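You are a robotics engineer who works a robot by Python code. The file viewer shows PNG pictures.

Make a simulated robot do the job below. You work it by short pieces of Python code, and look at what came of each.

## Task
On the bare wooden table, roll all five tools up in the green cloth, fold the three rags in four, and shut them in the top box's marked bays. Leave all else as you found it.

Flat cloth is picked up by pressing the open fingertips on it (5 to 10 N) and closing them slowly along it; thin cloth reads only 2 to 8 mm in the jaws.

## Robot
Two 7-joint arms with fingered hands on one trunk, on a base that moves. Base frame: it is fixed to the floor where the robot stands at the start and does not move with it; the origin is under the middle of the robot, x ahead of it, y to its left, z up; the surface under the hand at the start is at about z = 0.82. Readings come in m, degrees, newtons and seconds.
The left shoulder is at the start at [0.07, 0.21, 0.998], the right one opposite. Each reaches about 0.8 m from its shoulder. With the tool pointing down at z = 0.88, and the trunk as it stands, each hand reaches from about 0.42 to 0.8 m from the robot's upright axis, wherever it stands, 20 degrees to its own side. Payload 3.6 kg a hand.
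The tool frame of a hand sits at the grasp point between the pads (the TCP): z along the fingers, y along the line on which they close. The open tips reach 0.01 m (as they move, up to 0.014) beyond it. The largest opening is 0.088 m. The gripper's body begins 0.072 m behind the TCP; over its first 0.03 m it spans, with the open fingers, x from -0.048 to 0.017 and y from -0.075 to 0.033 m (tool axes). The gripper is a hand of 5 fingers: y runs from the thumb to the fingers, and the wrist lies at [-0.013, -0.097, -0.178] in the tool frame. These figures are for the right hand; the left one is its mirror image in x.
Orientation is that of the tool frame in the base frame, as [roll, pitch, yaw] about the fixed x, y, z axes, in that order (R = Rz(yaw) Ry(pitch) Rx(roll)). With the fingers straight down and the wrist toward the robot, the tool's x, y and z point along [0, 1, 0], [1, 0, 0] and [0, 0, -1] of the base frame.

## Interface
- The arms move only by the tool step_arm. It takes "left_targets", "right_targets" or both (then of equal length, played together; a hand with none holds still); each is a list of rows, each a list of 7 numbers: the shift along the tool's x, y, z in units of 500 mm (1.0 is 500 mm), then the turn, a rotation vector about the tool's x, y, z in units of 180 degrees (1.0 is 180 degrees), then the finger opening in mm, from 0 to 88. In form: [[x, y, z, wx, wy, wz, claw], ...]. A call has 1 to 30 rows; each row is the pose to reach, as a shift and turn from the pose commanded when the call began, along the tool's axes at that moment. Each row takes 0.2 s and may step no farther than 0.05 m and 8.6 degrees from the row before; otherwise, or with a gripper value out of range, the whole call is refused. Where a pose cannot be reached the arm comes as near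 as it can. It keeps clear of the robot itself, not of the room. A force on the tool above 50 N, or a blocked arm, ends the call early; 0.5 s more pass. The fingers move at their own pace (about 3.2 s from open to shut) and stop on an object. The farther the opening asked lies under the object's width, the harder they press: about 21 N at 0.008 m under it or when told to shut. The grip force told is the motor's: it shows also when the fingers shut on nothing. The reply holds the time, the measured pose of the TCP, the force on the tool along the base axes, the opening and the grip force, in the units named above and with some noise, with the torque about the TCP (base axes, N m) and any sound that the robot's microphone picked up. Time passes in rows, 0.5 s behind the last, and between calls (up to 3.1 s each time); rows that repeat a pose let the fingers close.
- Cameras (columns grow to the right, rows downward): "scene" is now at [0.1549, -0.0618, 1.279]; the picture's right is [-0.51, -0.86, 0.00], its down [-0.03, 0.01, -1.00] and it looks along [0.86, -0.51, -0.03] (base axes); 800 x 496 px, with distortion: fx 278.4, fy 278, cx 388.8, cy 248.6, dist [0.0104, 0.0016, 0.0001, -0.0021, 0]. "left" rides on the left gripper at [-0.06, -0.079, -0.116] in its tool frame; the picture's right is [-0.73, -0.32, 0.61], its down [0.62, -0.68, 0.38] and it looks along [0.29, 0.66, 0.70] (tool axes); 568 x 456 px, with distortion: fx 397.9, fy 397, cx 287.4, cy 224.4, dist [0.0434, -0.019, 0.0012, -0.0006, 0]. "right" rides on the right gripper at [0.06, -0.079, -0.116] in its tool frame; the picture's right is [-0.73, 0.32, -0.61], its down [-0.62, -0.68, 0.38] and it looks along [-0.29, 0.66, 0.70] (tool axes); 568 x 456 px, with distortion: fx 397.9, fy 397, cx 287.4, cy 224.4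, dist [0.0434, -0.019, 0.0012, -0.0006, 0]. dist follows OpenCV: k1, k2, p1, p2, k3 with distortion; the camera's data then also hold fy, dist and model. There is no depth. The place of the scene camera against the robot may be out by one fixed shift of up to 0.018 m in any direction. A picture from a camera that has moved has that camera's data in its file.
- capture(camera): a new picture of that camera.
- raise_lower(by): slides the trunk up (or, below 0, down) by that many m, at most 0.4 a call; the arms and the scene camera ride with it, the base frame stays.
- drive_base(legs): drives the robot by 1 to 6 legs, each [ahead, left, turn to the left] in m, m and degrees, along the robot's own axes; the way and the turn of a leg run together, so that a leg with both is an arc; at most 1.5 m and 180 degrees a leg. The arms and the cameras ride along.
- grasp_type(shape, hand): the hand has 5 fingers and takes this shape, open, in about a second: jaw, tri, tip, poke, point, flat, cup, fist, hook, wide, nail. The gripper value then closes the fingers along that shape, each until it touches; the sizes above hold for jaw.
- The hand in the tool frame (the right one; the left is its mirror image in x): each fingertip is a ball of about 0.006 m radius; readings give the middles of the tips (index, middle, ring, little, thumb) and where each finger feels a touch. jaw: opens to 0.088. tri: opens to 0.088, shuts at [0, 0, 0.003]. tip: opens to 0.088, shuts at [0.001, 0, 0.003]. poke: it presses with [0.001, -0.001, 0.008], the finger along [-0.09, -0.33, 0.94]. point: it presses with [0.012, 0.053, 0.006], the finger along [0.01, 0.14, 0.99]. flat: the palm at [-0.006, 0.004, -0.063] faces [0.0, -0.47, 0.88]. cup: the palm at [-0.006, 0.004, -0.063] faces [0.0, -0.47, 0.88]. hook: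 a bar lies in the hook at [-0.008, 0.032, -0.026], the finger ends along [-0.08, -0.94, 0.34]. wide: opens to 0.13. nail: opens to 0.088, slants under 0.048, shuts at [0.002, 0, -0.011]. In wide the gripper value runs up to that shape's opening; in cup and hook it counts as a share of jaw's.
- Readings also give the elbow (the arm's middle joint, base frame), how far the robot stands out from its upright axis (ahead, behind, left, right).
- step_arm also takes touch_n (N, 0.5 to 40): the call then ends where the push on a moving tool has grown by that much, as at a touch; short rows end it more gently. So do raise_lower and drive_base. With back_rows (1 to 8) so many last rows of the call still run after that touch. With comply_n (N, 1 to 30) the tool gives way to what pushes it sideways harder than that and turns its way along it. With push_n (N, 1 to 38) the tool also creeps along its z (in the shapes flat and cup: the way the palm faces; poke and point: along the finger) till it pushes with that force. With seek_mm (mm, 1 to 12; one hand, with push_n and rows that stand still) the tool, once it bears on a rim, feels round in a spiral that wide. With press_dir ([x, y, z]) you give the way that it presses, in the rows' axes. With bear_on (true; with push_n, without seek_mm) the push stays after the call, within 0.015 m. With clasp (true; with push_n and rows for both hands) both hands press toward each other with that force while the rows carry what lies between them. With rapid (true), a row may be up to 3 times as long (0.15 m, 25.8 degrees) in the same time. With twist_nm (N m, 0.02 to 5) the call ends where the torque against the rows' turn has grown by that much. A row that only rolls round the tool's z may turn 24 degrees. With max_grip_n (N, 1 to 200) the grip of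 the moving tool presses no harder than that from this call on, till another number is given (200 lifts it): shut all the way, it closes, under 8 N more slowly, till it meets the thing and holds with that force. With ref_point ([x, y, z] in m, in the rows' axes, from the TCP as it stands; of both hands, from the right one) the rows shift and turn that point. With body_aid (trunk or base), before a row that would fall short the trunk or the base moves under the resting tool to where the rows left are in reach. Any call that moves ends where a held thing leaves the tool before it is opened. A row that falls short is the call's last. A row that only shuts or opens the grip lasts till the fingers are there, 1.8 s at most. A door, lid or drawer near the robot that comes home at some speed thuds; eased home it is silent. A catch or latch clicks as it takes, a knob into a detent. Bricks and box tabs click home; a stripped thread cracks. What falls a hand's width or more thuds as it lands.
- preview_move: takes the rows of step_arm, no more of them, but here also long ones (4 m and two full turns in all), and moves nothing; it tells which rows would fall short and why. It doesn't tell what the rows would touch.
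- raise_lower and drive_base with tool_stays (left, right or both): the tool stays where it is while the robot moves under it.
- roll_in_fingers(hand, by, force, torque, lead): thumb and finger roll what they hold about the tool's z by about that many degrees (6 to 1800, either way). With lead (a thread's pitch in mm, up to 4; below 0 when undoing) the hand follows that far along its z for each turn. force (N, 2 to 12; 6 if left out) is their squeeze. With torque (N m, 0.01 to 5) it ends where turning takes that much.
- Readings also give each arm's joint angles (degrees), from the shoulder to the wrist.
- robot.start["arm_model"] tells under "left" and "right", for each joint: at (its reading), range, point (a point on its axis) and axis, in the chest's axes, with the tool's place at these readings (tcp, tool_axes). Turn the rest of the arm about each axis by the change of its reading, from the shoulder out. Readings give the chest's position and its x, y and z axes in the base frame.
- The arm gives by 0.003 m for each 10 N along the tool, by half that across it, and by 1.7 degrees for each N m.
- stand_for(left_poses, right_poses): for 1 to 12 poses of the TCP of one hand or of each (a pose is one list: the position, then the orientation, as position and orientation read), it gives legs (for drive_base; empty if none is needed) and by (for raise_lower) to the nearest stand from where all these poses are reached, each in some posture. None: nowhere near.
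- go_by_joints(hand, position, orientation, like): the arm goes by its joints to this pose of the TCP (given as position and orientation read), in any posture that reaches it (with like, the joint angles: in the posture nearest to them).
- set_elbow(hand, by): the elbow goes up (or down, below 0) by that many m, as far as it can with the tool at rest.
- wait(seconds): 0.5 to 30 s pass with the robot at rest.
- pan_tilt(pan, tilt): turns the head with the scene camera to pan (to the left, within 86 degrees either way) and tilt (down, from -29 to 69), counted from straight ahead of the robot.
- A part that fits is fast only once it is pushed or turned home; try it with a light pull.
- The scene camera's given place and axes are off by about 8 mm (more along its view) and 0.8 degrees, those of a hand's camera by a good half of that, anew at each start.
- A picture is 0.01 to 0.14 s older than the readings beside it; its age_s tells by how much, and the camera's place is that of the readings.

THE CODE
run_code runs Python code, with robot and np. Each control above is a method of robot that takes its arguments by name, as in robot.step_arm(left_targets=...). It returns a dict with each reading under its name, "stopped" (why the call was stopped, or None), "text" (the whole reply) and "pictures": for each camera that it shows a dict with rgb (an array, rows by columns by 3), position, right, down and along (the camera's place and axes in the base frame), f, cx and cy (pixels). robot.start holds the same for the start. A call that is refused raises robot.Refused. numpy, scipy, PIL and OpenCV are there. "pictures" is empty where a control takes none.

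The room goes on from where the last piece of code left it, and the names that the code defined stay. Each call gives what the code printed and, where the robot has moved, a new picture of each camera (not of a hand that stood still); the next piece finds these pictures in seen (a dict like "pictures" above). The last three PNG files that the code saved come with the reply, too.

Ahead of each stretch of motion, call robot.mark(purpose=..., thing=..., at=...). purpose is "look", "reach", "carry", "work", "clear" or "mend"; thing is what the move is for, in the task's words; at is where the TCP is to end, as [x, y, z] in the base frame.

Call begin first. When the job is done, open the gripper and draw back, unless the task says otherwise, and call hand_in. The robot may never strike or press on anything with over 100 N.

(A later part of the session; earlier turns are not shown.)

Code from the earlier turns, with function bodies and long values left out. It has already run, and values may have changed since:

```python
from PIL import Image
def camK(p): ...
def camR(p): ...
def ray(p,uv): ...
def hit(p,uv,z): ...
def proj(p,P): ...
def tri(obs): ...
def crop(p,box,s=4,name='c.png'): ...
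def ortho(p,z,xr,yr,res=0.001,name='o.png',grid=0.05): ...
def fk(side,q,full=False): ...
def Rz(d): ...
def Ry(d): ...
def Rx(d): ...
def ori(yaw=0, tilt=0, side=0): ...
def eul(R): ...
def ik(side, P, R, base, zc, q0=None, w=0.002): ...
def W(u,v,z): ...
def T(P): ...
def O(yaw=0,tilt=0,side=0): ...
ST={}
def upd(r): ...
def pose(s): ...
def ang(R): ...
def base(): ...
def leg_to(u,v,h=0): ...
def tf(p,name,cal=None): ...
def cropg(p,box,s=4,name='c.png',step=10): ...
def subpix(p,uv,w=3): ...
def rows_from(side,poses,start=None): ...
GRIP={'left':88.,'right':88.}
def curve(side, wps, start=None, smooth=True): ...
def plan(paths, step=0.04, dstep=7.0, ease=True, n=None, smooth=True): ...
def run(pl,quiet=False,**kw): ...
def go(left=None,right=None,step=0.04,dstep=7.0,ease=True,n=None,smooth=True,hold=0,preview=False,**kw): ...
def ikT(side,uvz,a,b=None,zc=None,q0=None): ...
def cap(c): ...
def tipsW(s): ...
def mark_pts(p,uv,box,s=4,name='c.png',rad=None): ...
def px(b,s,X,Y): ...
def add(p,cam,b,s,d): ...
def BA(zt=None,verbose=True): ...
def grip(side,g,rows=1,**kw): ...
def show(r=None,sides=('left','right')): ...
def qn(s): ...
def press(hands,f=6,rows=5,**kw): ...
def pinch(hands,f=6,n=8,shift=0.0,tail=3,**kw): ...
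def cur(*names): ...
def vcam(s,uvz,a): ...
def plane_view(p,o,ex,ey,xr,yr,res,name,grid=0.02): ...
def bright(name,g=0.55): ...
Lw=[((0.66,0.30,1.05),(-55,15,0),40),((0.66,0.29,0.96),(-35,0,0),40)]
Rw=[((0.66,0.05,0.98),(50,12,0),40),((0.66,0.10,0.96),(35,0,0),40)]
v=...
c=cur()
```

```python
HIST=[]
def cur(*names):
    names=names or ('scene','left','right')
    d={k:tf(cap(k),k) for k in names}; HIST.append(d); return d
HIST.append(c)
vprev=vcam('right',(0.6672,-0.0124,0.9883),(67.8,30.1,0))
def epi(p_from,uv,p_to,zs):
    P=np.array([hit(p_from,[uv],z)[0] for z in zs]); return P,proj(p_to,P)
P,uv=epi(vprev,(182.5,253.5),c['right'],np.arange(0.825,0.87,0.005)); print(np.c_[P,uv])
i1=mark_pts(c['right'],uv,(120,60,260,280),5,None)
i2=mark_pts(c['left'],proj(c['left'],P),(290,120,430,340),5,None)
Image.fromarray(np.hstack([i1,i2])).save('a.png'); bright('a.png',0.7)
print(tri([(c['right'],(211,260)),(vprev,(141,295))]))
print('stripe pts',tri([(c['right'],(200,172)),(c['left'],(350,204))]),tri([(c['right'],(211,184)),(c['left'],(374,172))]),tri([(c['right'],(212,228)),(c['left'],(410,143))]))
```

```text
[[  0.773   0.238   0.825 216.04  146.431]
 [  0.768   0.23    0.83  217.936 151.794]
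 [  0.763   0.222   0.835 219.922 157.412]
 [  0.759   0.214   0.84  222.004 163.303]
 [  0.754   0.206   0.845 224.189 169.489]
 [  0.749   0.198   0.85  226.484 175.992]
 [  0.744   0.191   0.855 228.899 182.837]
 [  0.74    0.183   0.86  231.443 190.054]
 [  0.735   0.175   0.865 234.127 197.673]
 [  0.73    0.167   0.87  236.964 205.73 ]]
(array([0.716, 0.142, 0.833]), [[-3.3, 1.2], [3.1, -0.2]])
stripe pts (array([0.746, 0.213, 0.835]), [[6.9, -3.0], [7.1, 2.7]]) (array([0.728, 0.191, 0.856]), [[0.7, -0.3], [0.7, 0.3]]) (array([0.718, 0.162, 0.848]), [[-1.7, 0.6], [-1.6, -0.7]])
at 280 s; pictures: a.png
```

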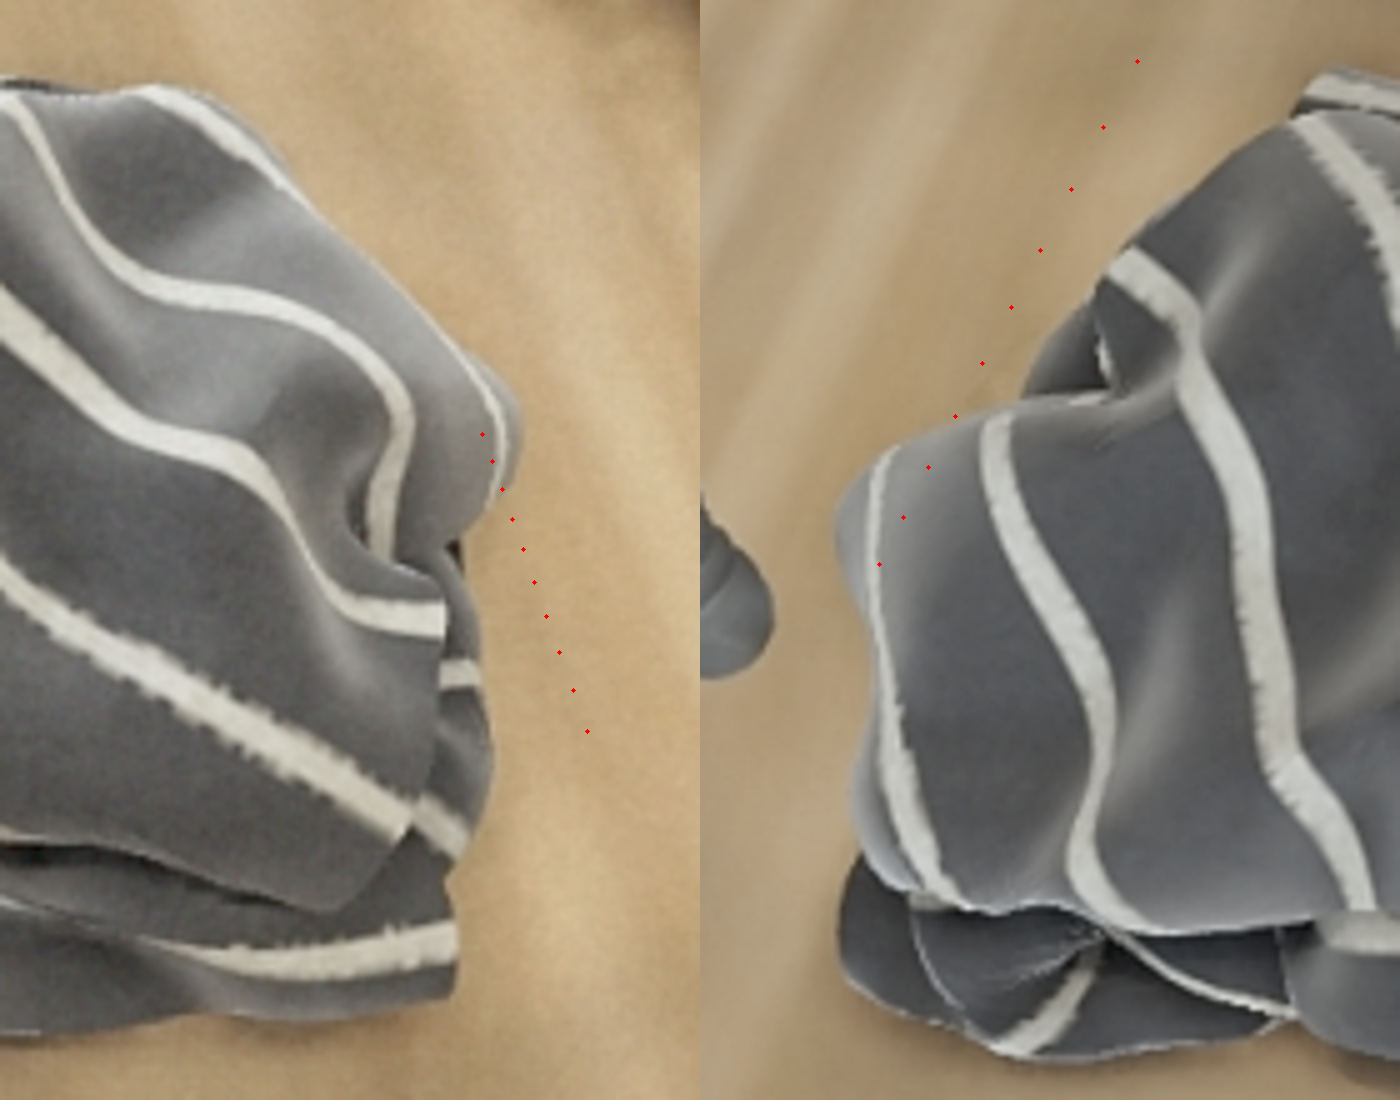

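```python
robot.mark(purpose="reach", thing="striped rag (corner)", at=W(0.755,0.234,0.838).tolist())
r=go(left=[((0.735,0.245,0.915),(-70,0,0),44),((0.755,0.234,0.885),(-80,0,0),44)],right=[((0.69,0.085,0.93),(50,10,0),36),((0.705,0.08,0.90),(60,15,0),34)])
c=cur()
crop(c['right'],(0,60,320,380),3,'a.png'); bright('a.png',0.7)
crop(c['left'],(200,160,568,456),3,'b.png'); bright('b.png',0.7)
```

```text
left uvz [0.7547, 0.233, 0.8841] ang [-79.9  -0.1  -0.1] w 0.0427 g 0.0 F [-0.1, 0.5, 0.6] q [67, 38, -75, 91, 91, -59, -34]
right uvz [0.7053, 0.0796, 0.9] ang [59.8 15.   0.1] w 0.0342 g 0.0 F [0.0, 1.2, -1.5] q [103, 50, -130, 117, 52, -10, 35]
at 282 s; pictures: scene, right, left, a.png, b.png
```

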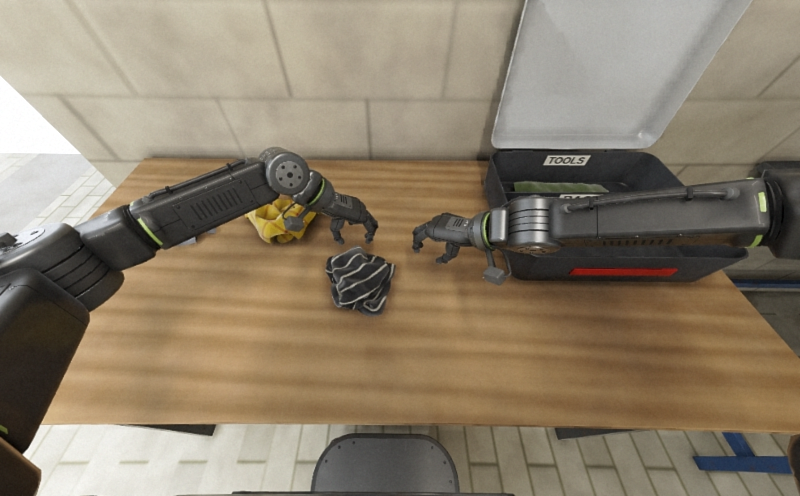

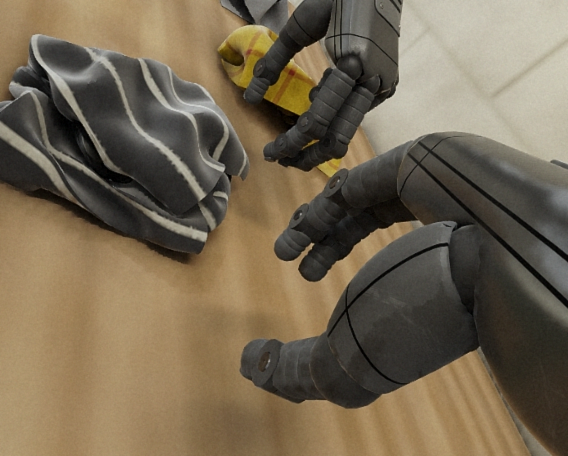

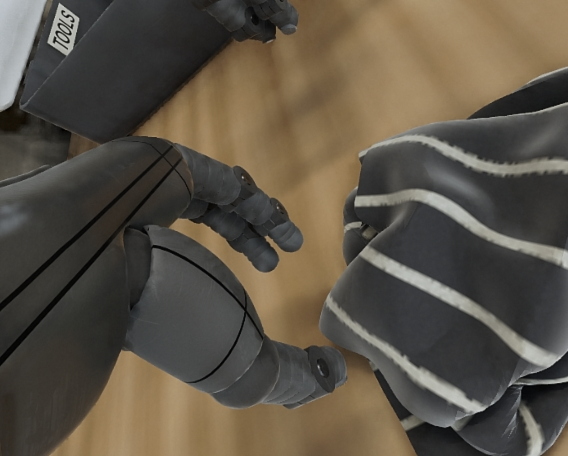

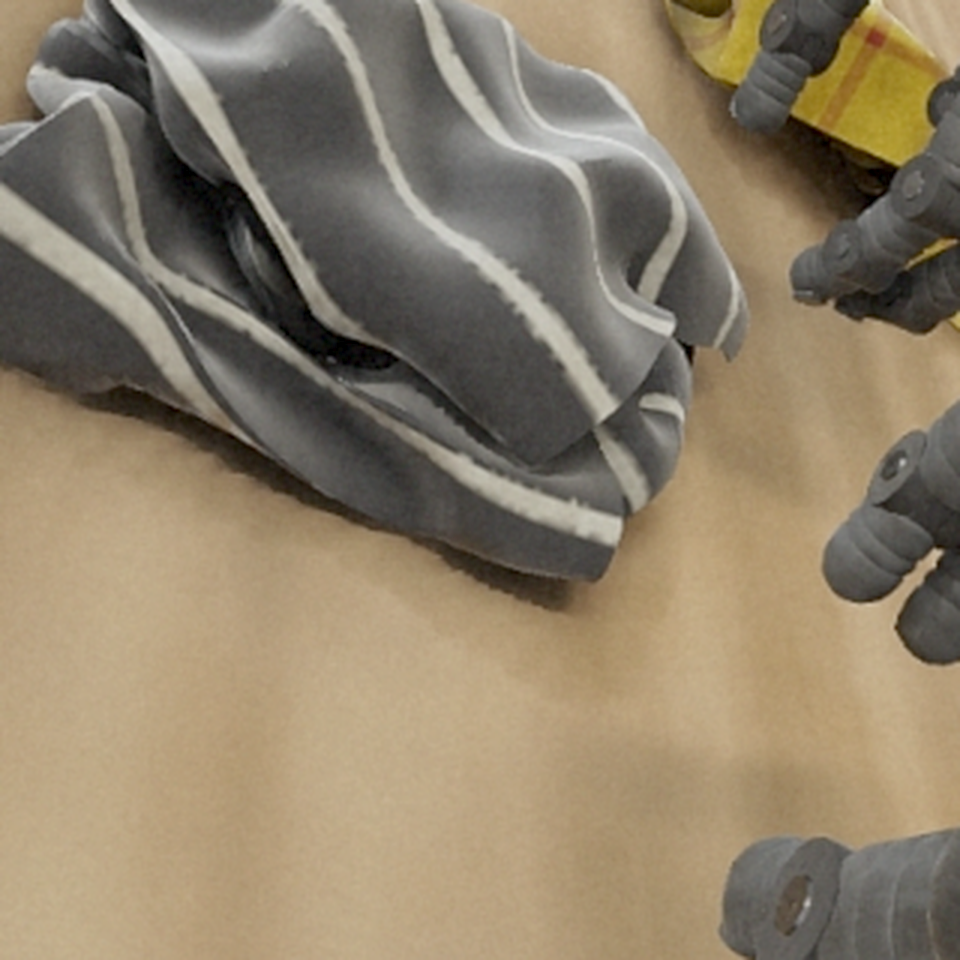

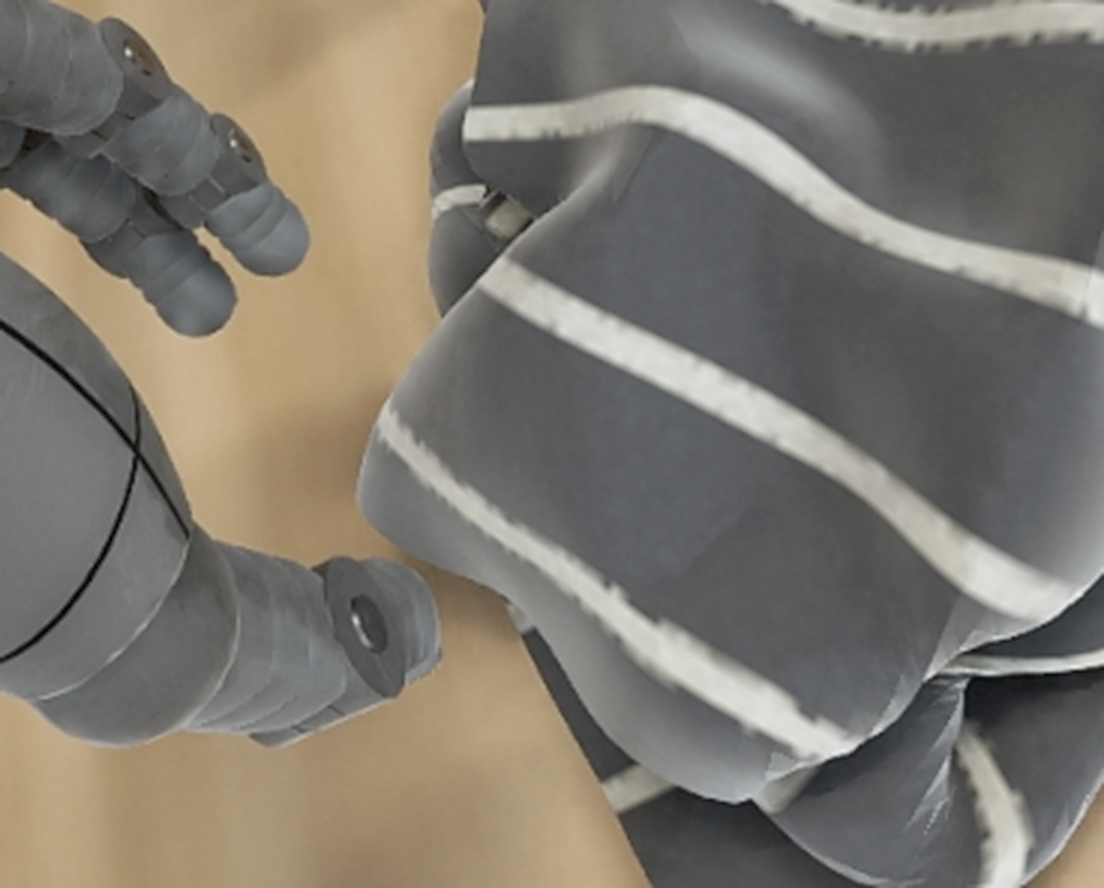

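```python
cp=HIST[-2]
print('c1 tip',tri([(c['right'],(243,180)),(vprev,(182.5,253.5))]))
print('c2',tri([(c['right'],(199.5,253.5)),(cp['right'],(211,260)),(vprev,(141,295))]))
print('c2 stripe',tri([(c['right'],(206.5,236)),(cp['right'],(211,248)),(cp['left'],(416,135))]))
print('stripe3 end',tri([(c['right'],(223,167)),(c['left'],(355,201)),(cp['right'],(208.5,183.5))]))
for z in(0.84,0.85,0.86): print(z,hit(c['left'],[(319,326),(327,298),(366,360)],z).round(3).tolist())
ortho(c['left'],0.852,(0.68,0.80),(0.15,0.31),0.0002,'b.png',grid=0.01); bright('b.png',0.7)
```

```text
c1 tip (array([0.757, 0.212, 0.842]), [[-0.2, 0.1], [0.1, -0.1]])
c2 (array([0.716, 0.142, 0.833]), [[-1.4, -0.2], [-2.7, 1.1], [3.6, -0.1]])
c2 stripe (array([0.719, 0.151, 0.84 ]), [[0.6, 0.8], [0.5, -1.4], [1.6, -0.0]])
stripe3 end (array([0.724, 0.191, 0.861]), [[2.4, 1.3], [6.2, -0.7], [1.5, -1.0]])
0.84 [[0.772, 0.227, 0.84], [0.764, 0.216, 0.84], [0.754, 0.25, 0.84]]
0.85 [[0.766, 0.231, 0.85], [0.759, 0.221, 0.85], [0.749, 0.252, 0.85]]
0.86 [[0.761, 0.235, 0.86], [0.753, 0.226, 0.86], [0.745, 0.255, 0.86]]
at 282 s; pictures: b.png
```

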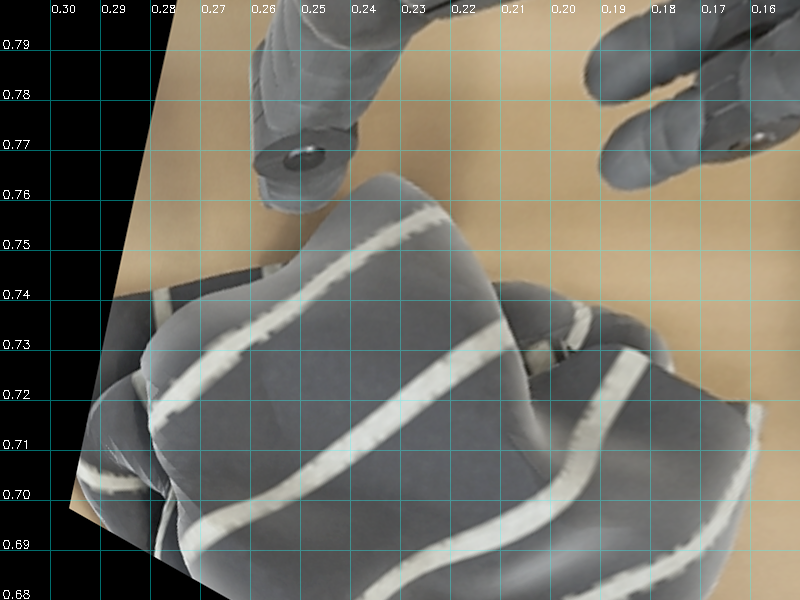

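```python
r=go(left=[((0.753,0.230,0.841),)],step=0.014)
r=upd(robot.step_arm(left_targets=[[0,0,0,0,0,0,float(g)] for g in (38,32,26,20,14,8,2,0,0,0)],max_grip_n=14)); GRIP['left']=0; show(r,('left',)); print(ST['left_fingertips'])
```

```text
left uvz [0.7533, 0.2304, 0.8413] ang [-79.9  -0.2  -0.1] w 0.0427 g 0.1 F [0.0, 0.4, 0.5] q [62, 36, -76, 88, 89, -55, -37]
left uvz [0.7534, 0.2306, 0.8413] ang [-79.9  -0.2  -0.1] w 0.0053 g 13.6 F [0.2, 0.0, 0.5] q [62, 36, -76, 88, 89, -55, -37]
   {'left_mean force': [0.11, 0.11, 0.43]}
[[-0.0073, 0.0055, 0.0026], [0.008, 0.0034, 0.0011], [0.0214, -0.0038, -0.0549], [0.031, -0.005, -0.0585], [-0.0007, 0.0024, -0.0015]]
at 286 s; pictures: scene, left
```

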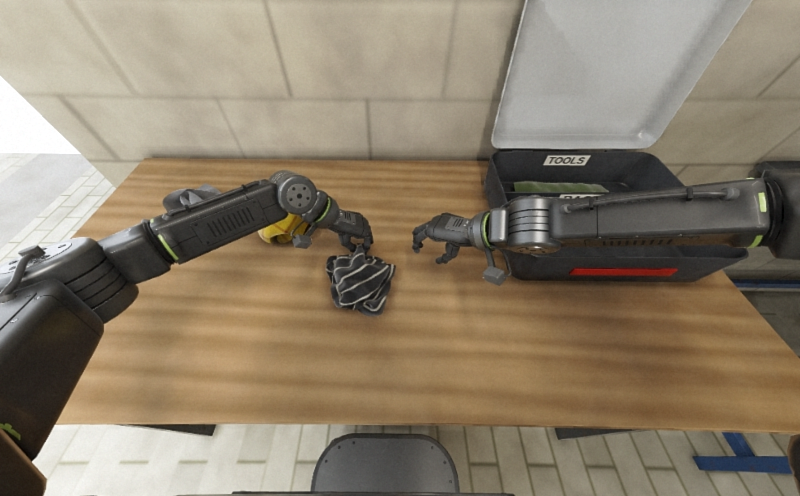

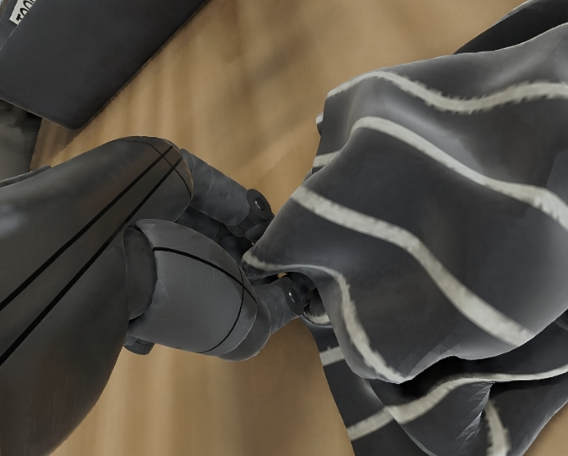

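```python
robot.mark(purpose="work", thing="striped rag (open it out)", at=W(0.745,0.29,0.99).tolist())
r=go(left=[((0.752,0.238,0.88),),((0.745,0.29,0.99),(-80,10,0))],step=0.025)
c=cur()
crop(c['right'],(0,0,380,330),3,'a.png'); bright('a.png',0.7)
crop(c['scene'],(290,180,430,330),6,'b.png'); bright('b.png',0.7)
```

```text
STOPPED: stopped in row 7 (left hand): the held thing left the tool; the commanded pose is now the measured one
left uvz [0.7469, 0.2716, 0.9611] ang [-80.3   5.5  -0.1] w 0.0 g 2.9 F [0.1, -0.1, 0.2] q [70, 46, -68, 98, 101, -63, -37]
at 288 s; pictures: scene, left, a.png, b.png
```

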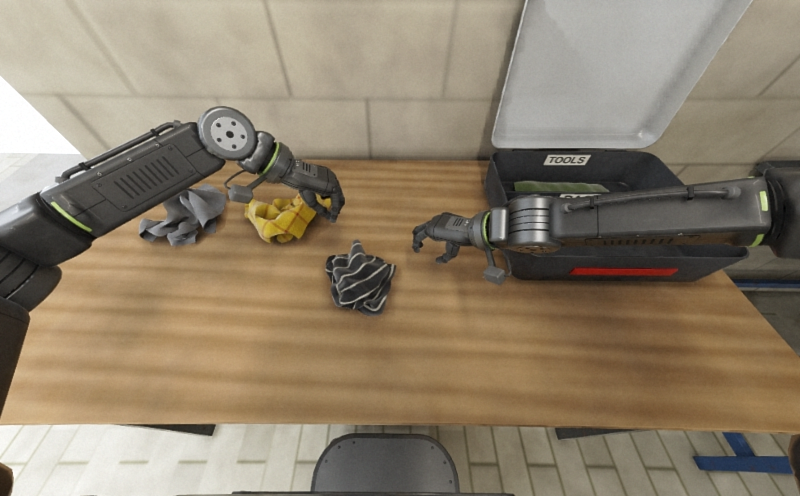

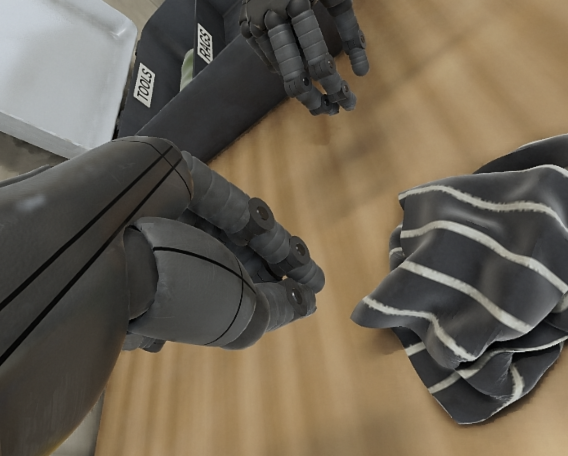

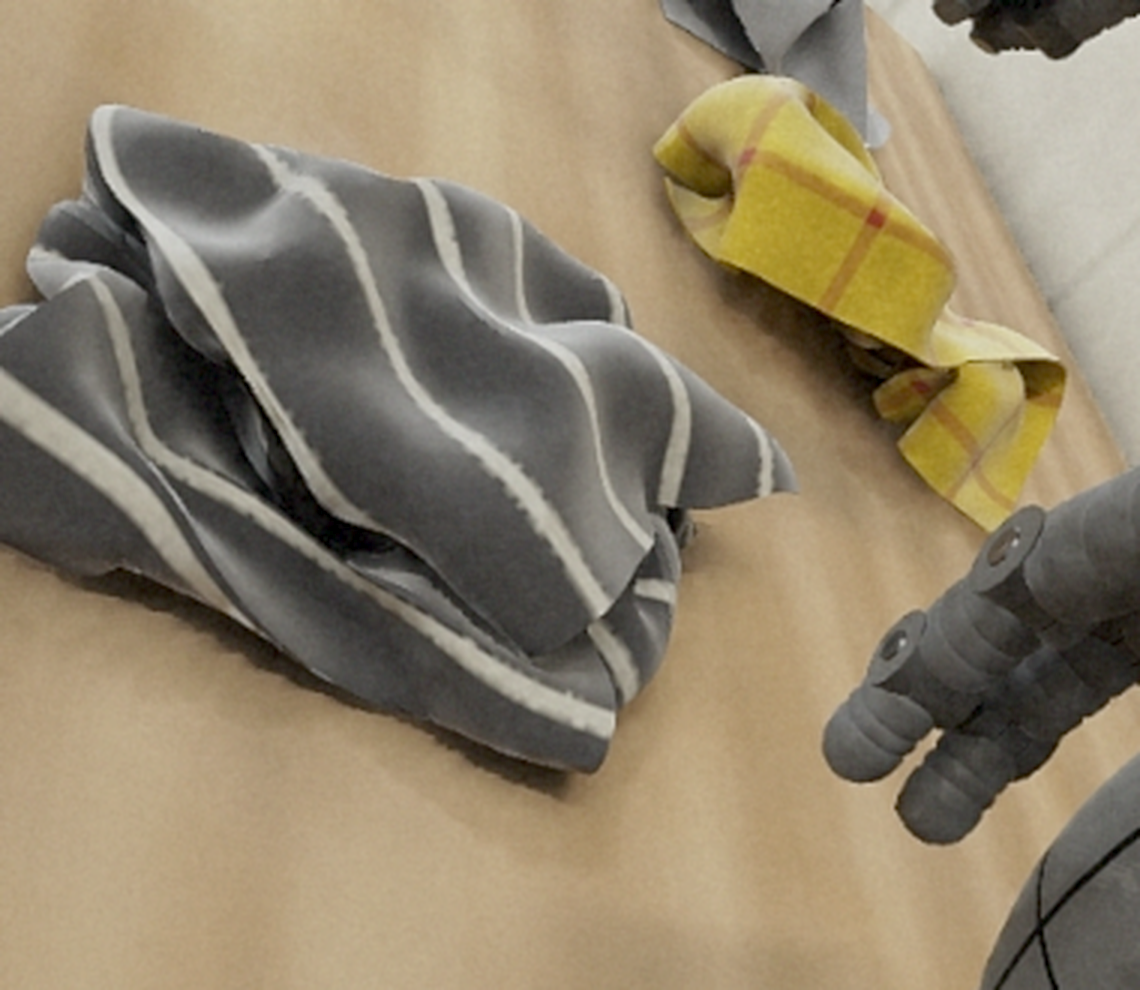

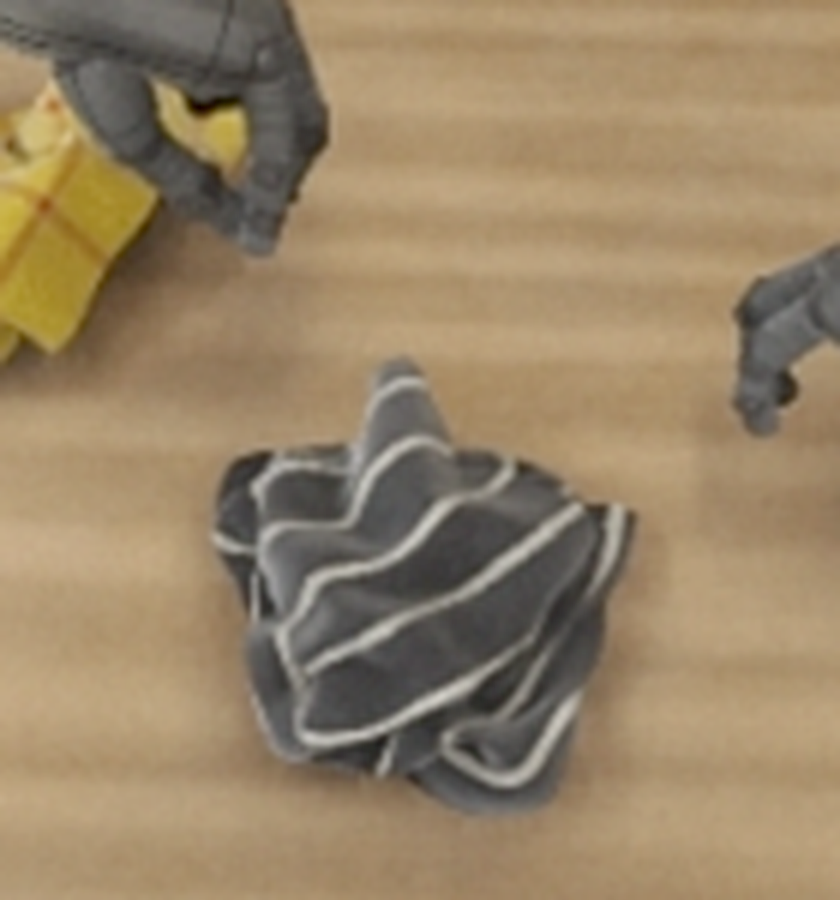

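```python
print('tip',tri([(c['right'],(265.5,163.5)),(c['left'],(352,320)),(c['scene'],(356.5,239.5))]))
print('s1 ridge',tri([(c['right'],(251,139)),(c['left'],(381,308)),(c['scene'],(356,243))]))
print('s2 ridge',tri([(c['right'],(215,111)),(c['left'],(430,277)),(c['scene'],(356.5,253))]))
for uv in ((255,164.5),(222,168)):
    d=ray(c['right'],[uv])[0]; o=c['right']['position']
    print([np.round(o+d*(v-o[1])/d[1],3).tolist() for v in (0.205,0.215,0.225)])
crop(c['left'],(330,220,500,390),6,'b.png'); bright('b.png',0.7)
```

```text
tip (array([0.778, 0.233, 0.851]), [[1.1, -2.1], [3.6, 3.6], [1.5, -0.4]])
s1 ridge (array([0.755, 0.236, 0.862]), [[1.4, -0.1], [-2.2, -0.3], [-0.3, 1.0]])
s2 ridge (array([0.72 , 0.234, 0.869]), [[4.2, 1.4], [-4.0, -2.8], [-1.3, 2.0]])
[[0.749, 0.205, 0.863], [0.757, 0.215, 0.857], [0.765, 0.225, 0.85]]
[[0.732, 0.205, 0.849], [0.739, 0.215, 0.842], [0.746, 0.225, 0.834]]
at 288 s; pictures: b.png
```

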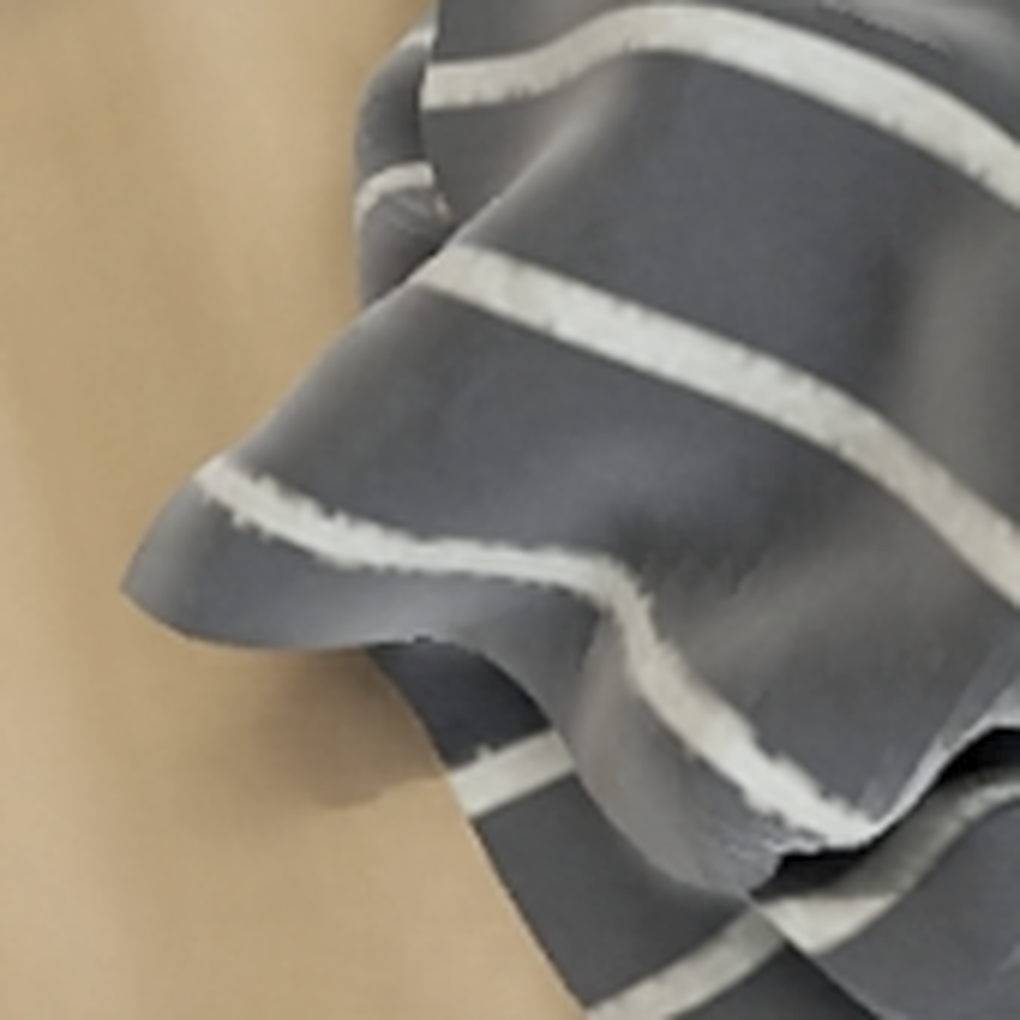

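```python
robot.mark(purpose="mend", thing="striped rag (corner)", at=W(0.745,0.232,0.857).tolist())
r=go(left=[((0.746,0.24,0.905),(-85,0,0),40),((0.746,0.232,0.88),(-88,0,0),40),((0.745,0.232,0.856),None,40)],n=10)
r=upd(robot.step_arm(left_targets=[[0,0,0,0,0,0,float(g)] for g in (34,28,22,16,10,4,0,0,0)],max_grip_n=14)); GRIP['left']=0; show(r,('left',)); print(ST['left_fingertips'])
c=cur('right')
crop(c['right'],(150,20,350,220),5,'a.png'); bright('a.png',0.7)
```

```text
left uvz [0.7446, 0.2314, 0.8559] ang [-88.1   0.1   0. ] w 0.0384 g 0.1 F [0.2, 0.8, 0.7] q [63, 36, -74, 88, 94, -61, -46]
left uvz [0.7447, 0.2314, 0.8559] ang [-88.1   0.1   0. ] w 0.0043 g 14.1 F [0.1, 0.1, 0.6] q [63, 36, -74, 88, 94, -61, -46]
   {'left_mean force': [0.11, 0.51, 0.64]}
[[-0.0071, 0.0076, 0.0044], [0.0068, 0.0061, 0.0012], [0.0206, -0.0039, -0.0546], [0.0318, -0.005, -0.0589], [-0.0026, -0.0032, -0.0006]]
at 294 s; pictures: scene, left, a.png
```

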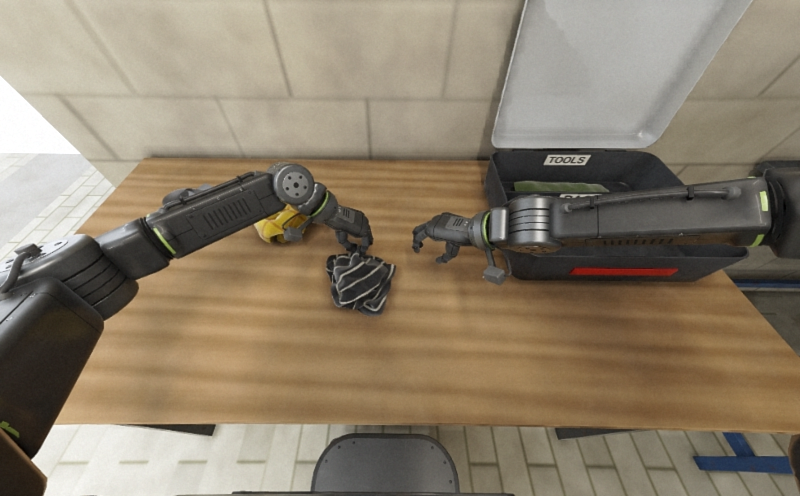

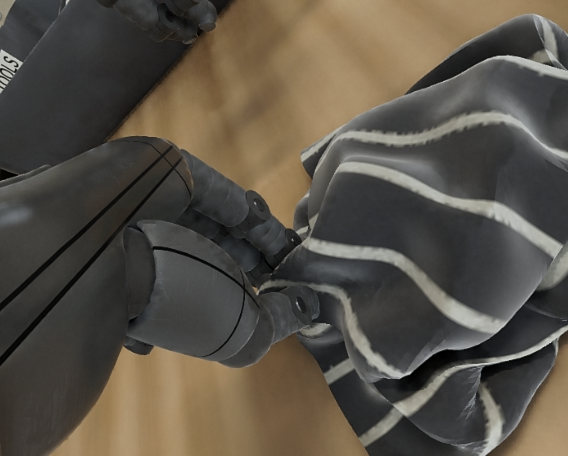

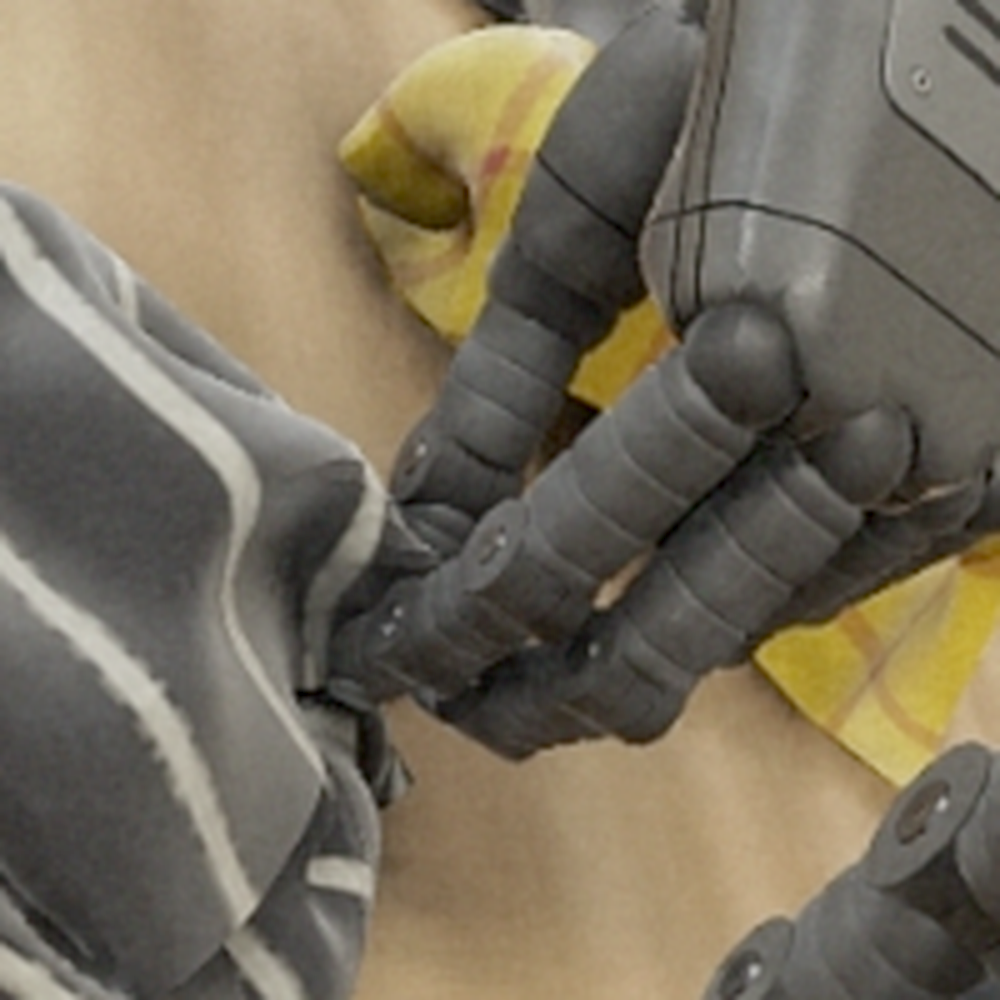

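```python
robot.mark(purpose="work", thing="striped rag (open it out)", at=W(0.735,0.29,0.99).tolist())
r=go(left=[((0.742,0.238,0.89),),((0.735,0.29,0.99),(-85,5,15))],step=0.022)
print(ST['left_fingertips'])
c=cur()
crop(c['right'],(0,0,380,330),3,'a.png'); bright('a.png',0.7)
crop(c['scene'],(290,180,430,330),6,'b.png'); bright('b.png',0.7)
```

```text
left uvz [0.7352, 0.2901, 0.9906] ang [-85.1   5.   15. ] w 0.0026 g 14.3 F [0.2, 0.3, 0.0] q [69, 54, -65, 110, 94, -59, -41]
[[-0.0073, 0.0079, 0.0045], [0.0076, 0.0054, 0.002], [0.0206, -0.0039, -0.0546], [0.0318, -0.005, -0.0589], [-0.0016, -0.0034, 0.0008]]
at 296 s; pictures: scene, left, a.png, b.png
```

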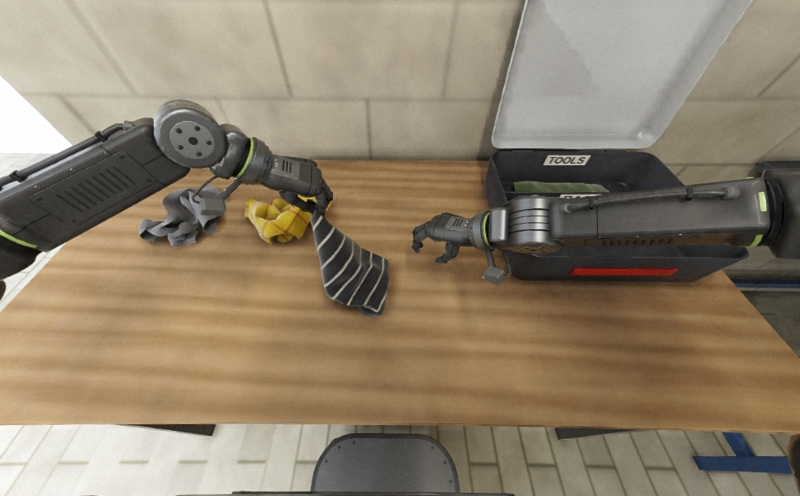

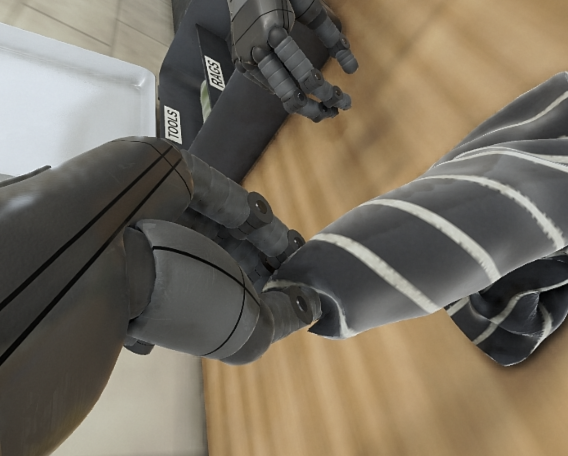

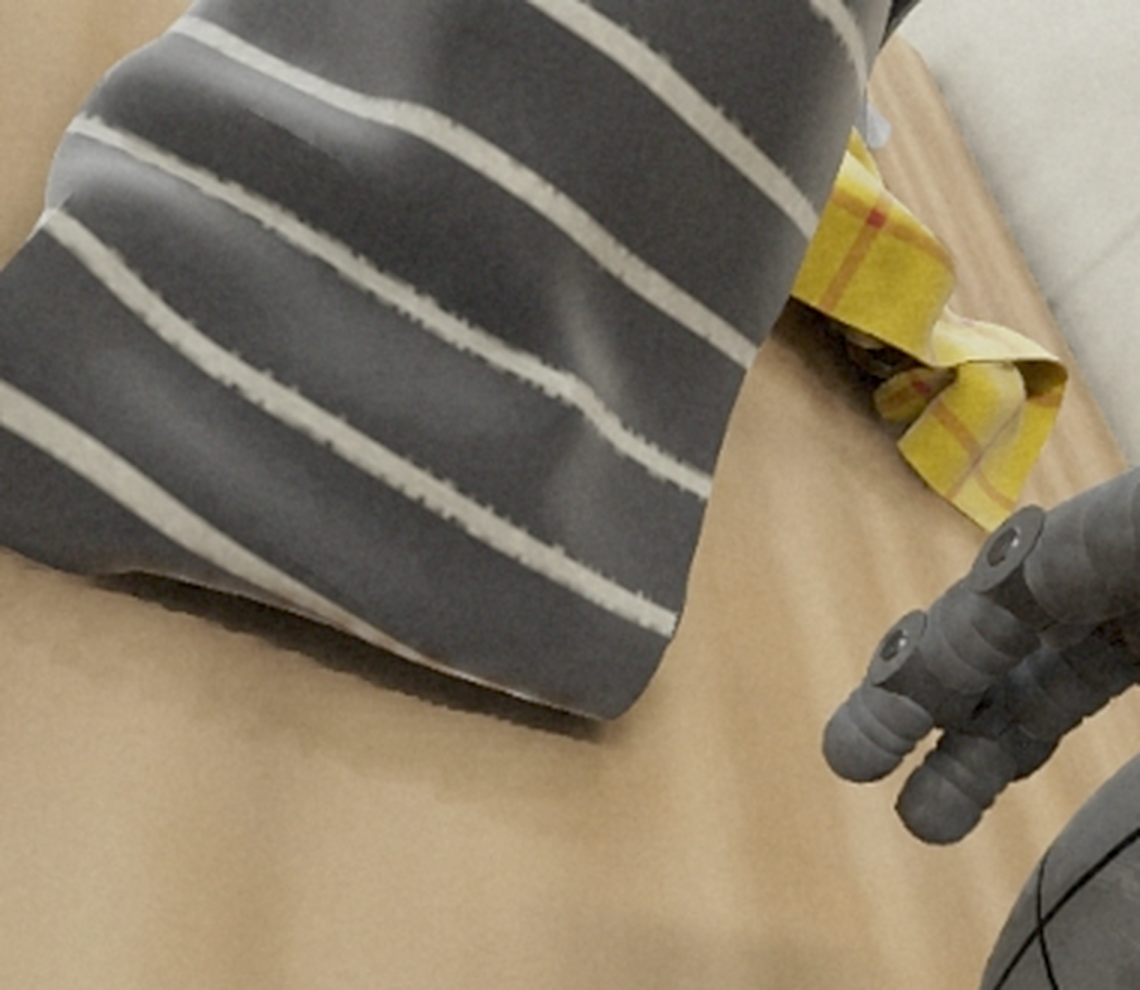

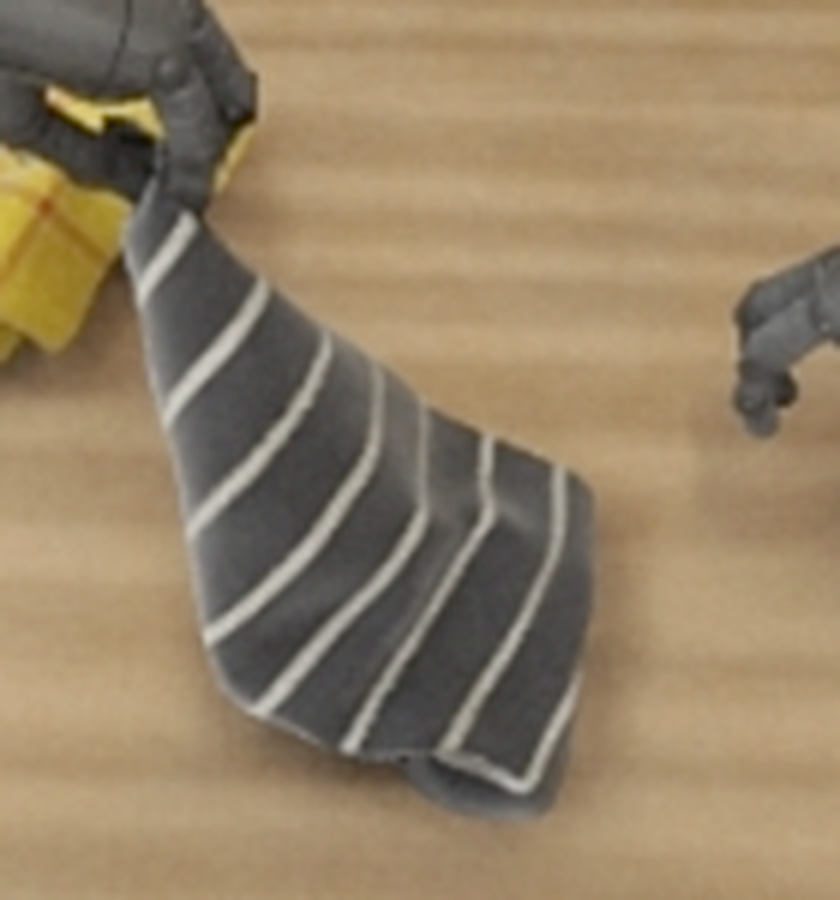

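```python
print('s8 end',tri([(c['right'],(224.5,208)),(c['scene'],(382.7,257.3))]))
print('s7 end',tri([(c['right'],(236,162)),(c['scene'],(371,252.3))]))
print('fold end',tri([(c['right'],(204,239)),(c['scene'],(388.3,262))]))
print('s9 near',tri([(c['right'],(100,200)),(c['scene'],(386,293))]))
print(hit(c['right'],[(200,246),(100,219),(40,197)],0.821))
ortho(c['scene'],0.838,(0.58,0.80),(0.1,0.32),0.00025,'c.png',grid=0.02); bright('c.png',0.7)
```

```text
s8 end (array([0.734, 0.177, 0.842]), [[0.2, 0.0], [-0.0, 0.1]])
s7 end (array([0.734, 0.202, 0.861]), [[0.1, 0.0], [-0.0, 0.0]])
fold end (array([0.733, 0.165, 0.823]), [[3.5, -0.1], [-0.1, 1.0]])
s9 near (array([0.661, 0.169, 0.822]), [[-7.9, 0.8], [-0.2, -1.8]])
[[0.727 0.159 0.821]
 [0.666 0.159 0.821]
 [0.638 0.163 0.821]]
at 296 s; pictures: c.png
```

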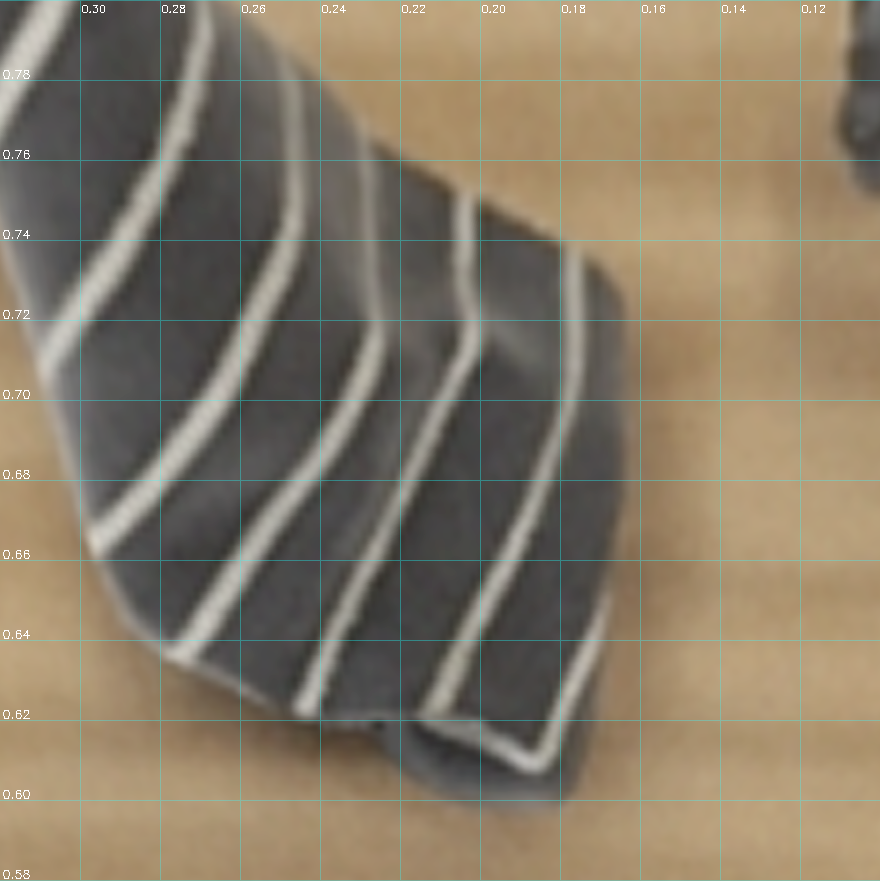

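```python
robot.mark(purpose="reach", thing="striped rag (second corner)", at=W(0.714,0.165,0.833).tolist())
r=go(left=[((0.735,0.29,0.985),),((0.735,0.288,0.975),),((0.735,0.286,0.968),)],right=[((0.712,0.14,0.885),(80,8,0),30),((0.714,0.164,0.862),(88,6,0),30),((0.714,0.164,0.8325),(88,6,0),30)],step=0.02)
r=upd(robot.step_arm(right_targets=[[0,0,0,0,0,0,float(g)] for g in (25,20,15,10,5,0,0,0)],max_grip_n=14)); GRIP['right']=0; show(r); print(ST['right_fingertips'])
```

```text
left uvz [0.7352, 0.2854, 0.9677] ang [-85.1   5.   14.9] w 0.0026 g 14.5 F [-0.3, -0.5, -0.9] q [68, 54, -68, 110, 93, -56, -41]
right uvz [0.7138, 0.1645, 0.8332] ang [88.   6.  -0.2] w 0.0308 g 0.0 F [0.6, 1.1, 2.1] q [105, 15, -146, 92, 21, 18, 68]
left uvz [0.7352, 0.2853, 0.9677] ang [-85.1   5.   14.9] w 0.0026 g 14.3 F [-0.3, -0.8, -1.1] q [68, 54, -68, 110, 93, -56, -41]
right uvz [0.7137, 0.1646, 0.833] ang [88.1  6.  -0.2] w 0.0065 g 13.8 F [0.2, 1.3, 1.5] q [105, 14, -146, 92, 21, 18, 68]
   {'left_mean force': [-0.17, -0.37, -0.66], 'right_mean force': [0.46, 0.92, 1.26]}
[[0.0062, 0.0077, 0.0026], [-0.0079, 0.0065, 0.0021], [-0.021, -0.005, -0.0549], [-0.0306, -0.005, -0.0594], [0.001, -0.0021, -0.0002]]
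at 303 s; pictures: scene, right, left
```

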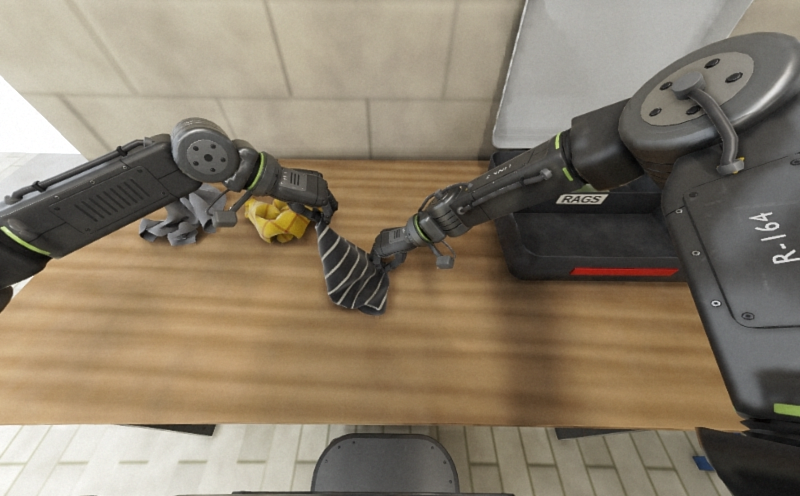

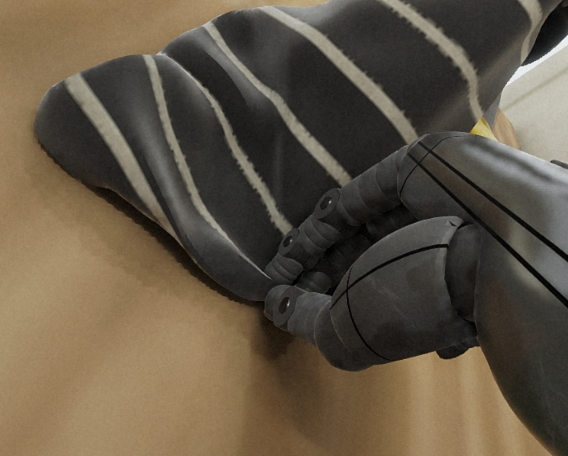

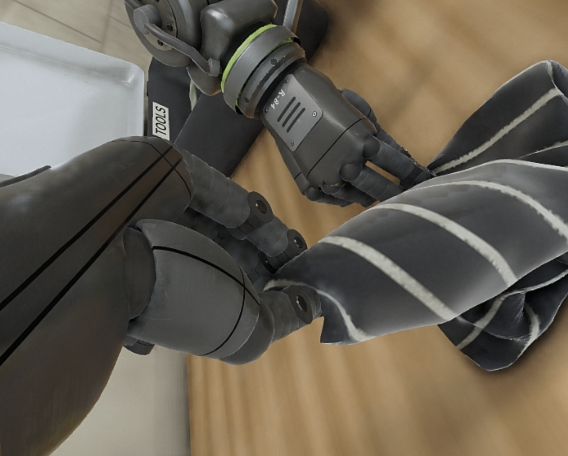

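```python
robot.mark(purpose="work", thing="striped rag (hang it open)", at=W(0.68,0.085,1.14).tolist())
Lw=[((0.73,0.286,0.975),(-85,6,14)),((0.71,0.286,1.04),(-85,14,8)),((0.68,0.286,1.14),(-85,22,0))]
Rw=[((0.713,0.16,0.87),(87,8,0)),((0.705,0.11,1.0),(85,16,0)),((0.68,0.086,1.14),(85,22,0))]
go(left=Lw,right=Rw,step=0.025,preview=True)
r=go(left=Lw,right=Rw,step=0.025)
c=cur()
plane_view(c['scene'],(0.68,0,0),(0,-1,0),(0,0,1),(-0.38,0.02),(0.78,1.2),0.0006,'c.png'); bright('c.png',0.75)
```

```text
14 rows; every row is in reach
left fingertips at the last pose, as now bent (base frame): [[0.646, 0.334, 1.139], [0.661, 0.34, 1.14], [0.668, 0.371, 1.189], [0.678, 0.375, 1.193], [0.65, 0.346, 1.138]]
right fingertips at the last pose, as now bent (base frame): [[0.665, 0.152, 1.14], [0.679, 0.151, 1.14], [0.692, 0.119, 1.188], [0.702, 0.117, 1.192], [0.67, 0.142, 1.139]]
left uvz [0.6791, 0.285, 1.1404] ang [-84.6  21.9  -0.2] w 0.0026 g 14.1 F [1.1, -3.0, -1.1] q [77, 58, -53, 110, 124, -66, -34]
right uvz [0.6802, 0.0856, 1.1399] ang [84.8 22.   0.3] w 0.0039 g 13.8 F [0.0, 4.8, -1.9] q [135, 51, -128, 110, -14, 41, 115]
at 308 s; pictures: scene, right, left, c.png
```

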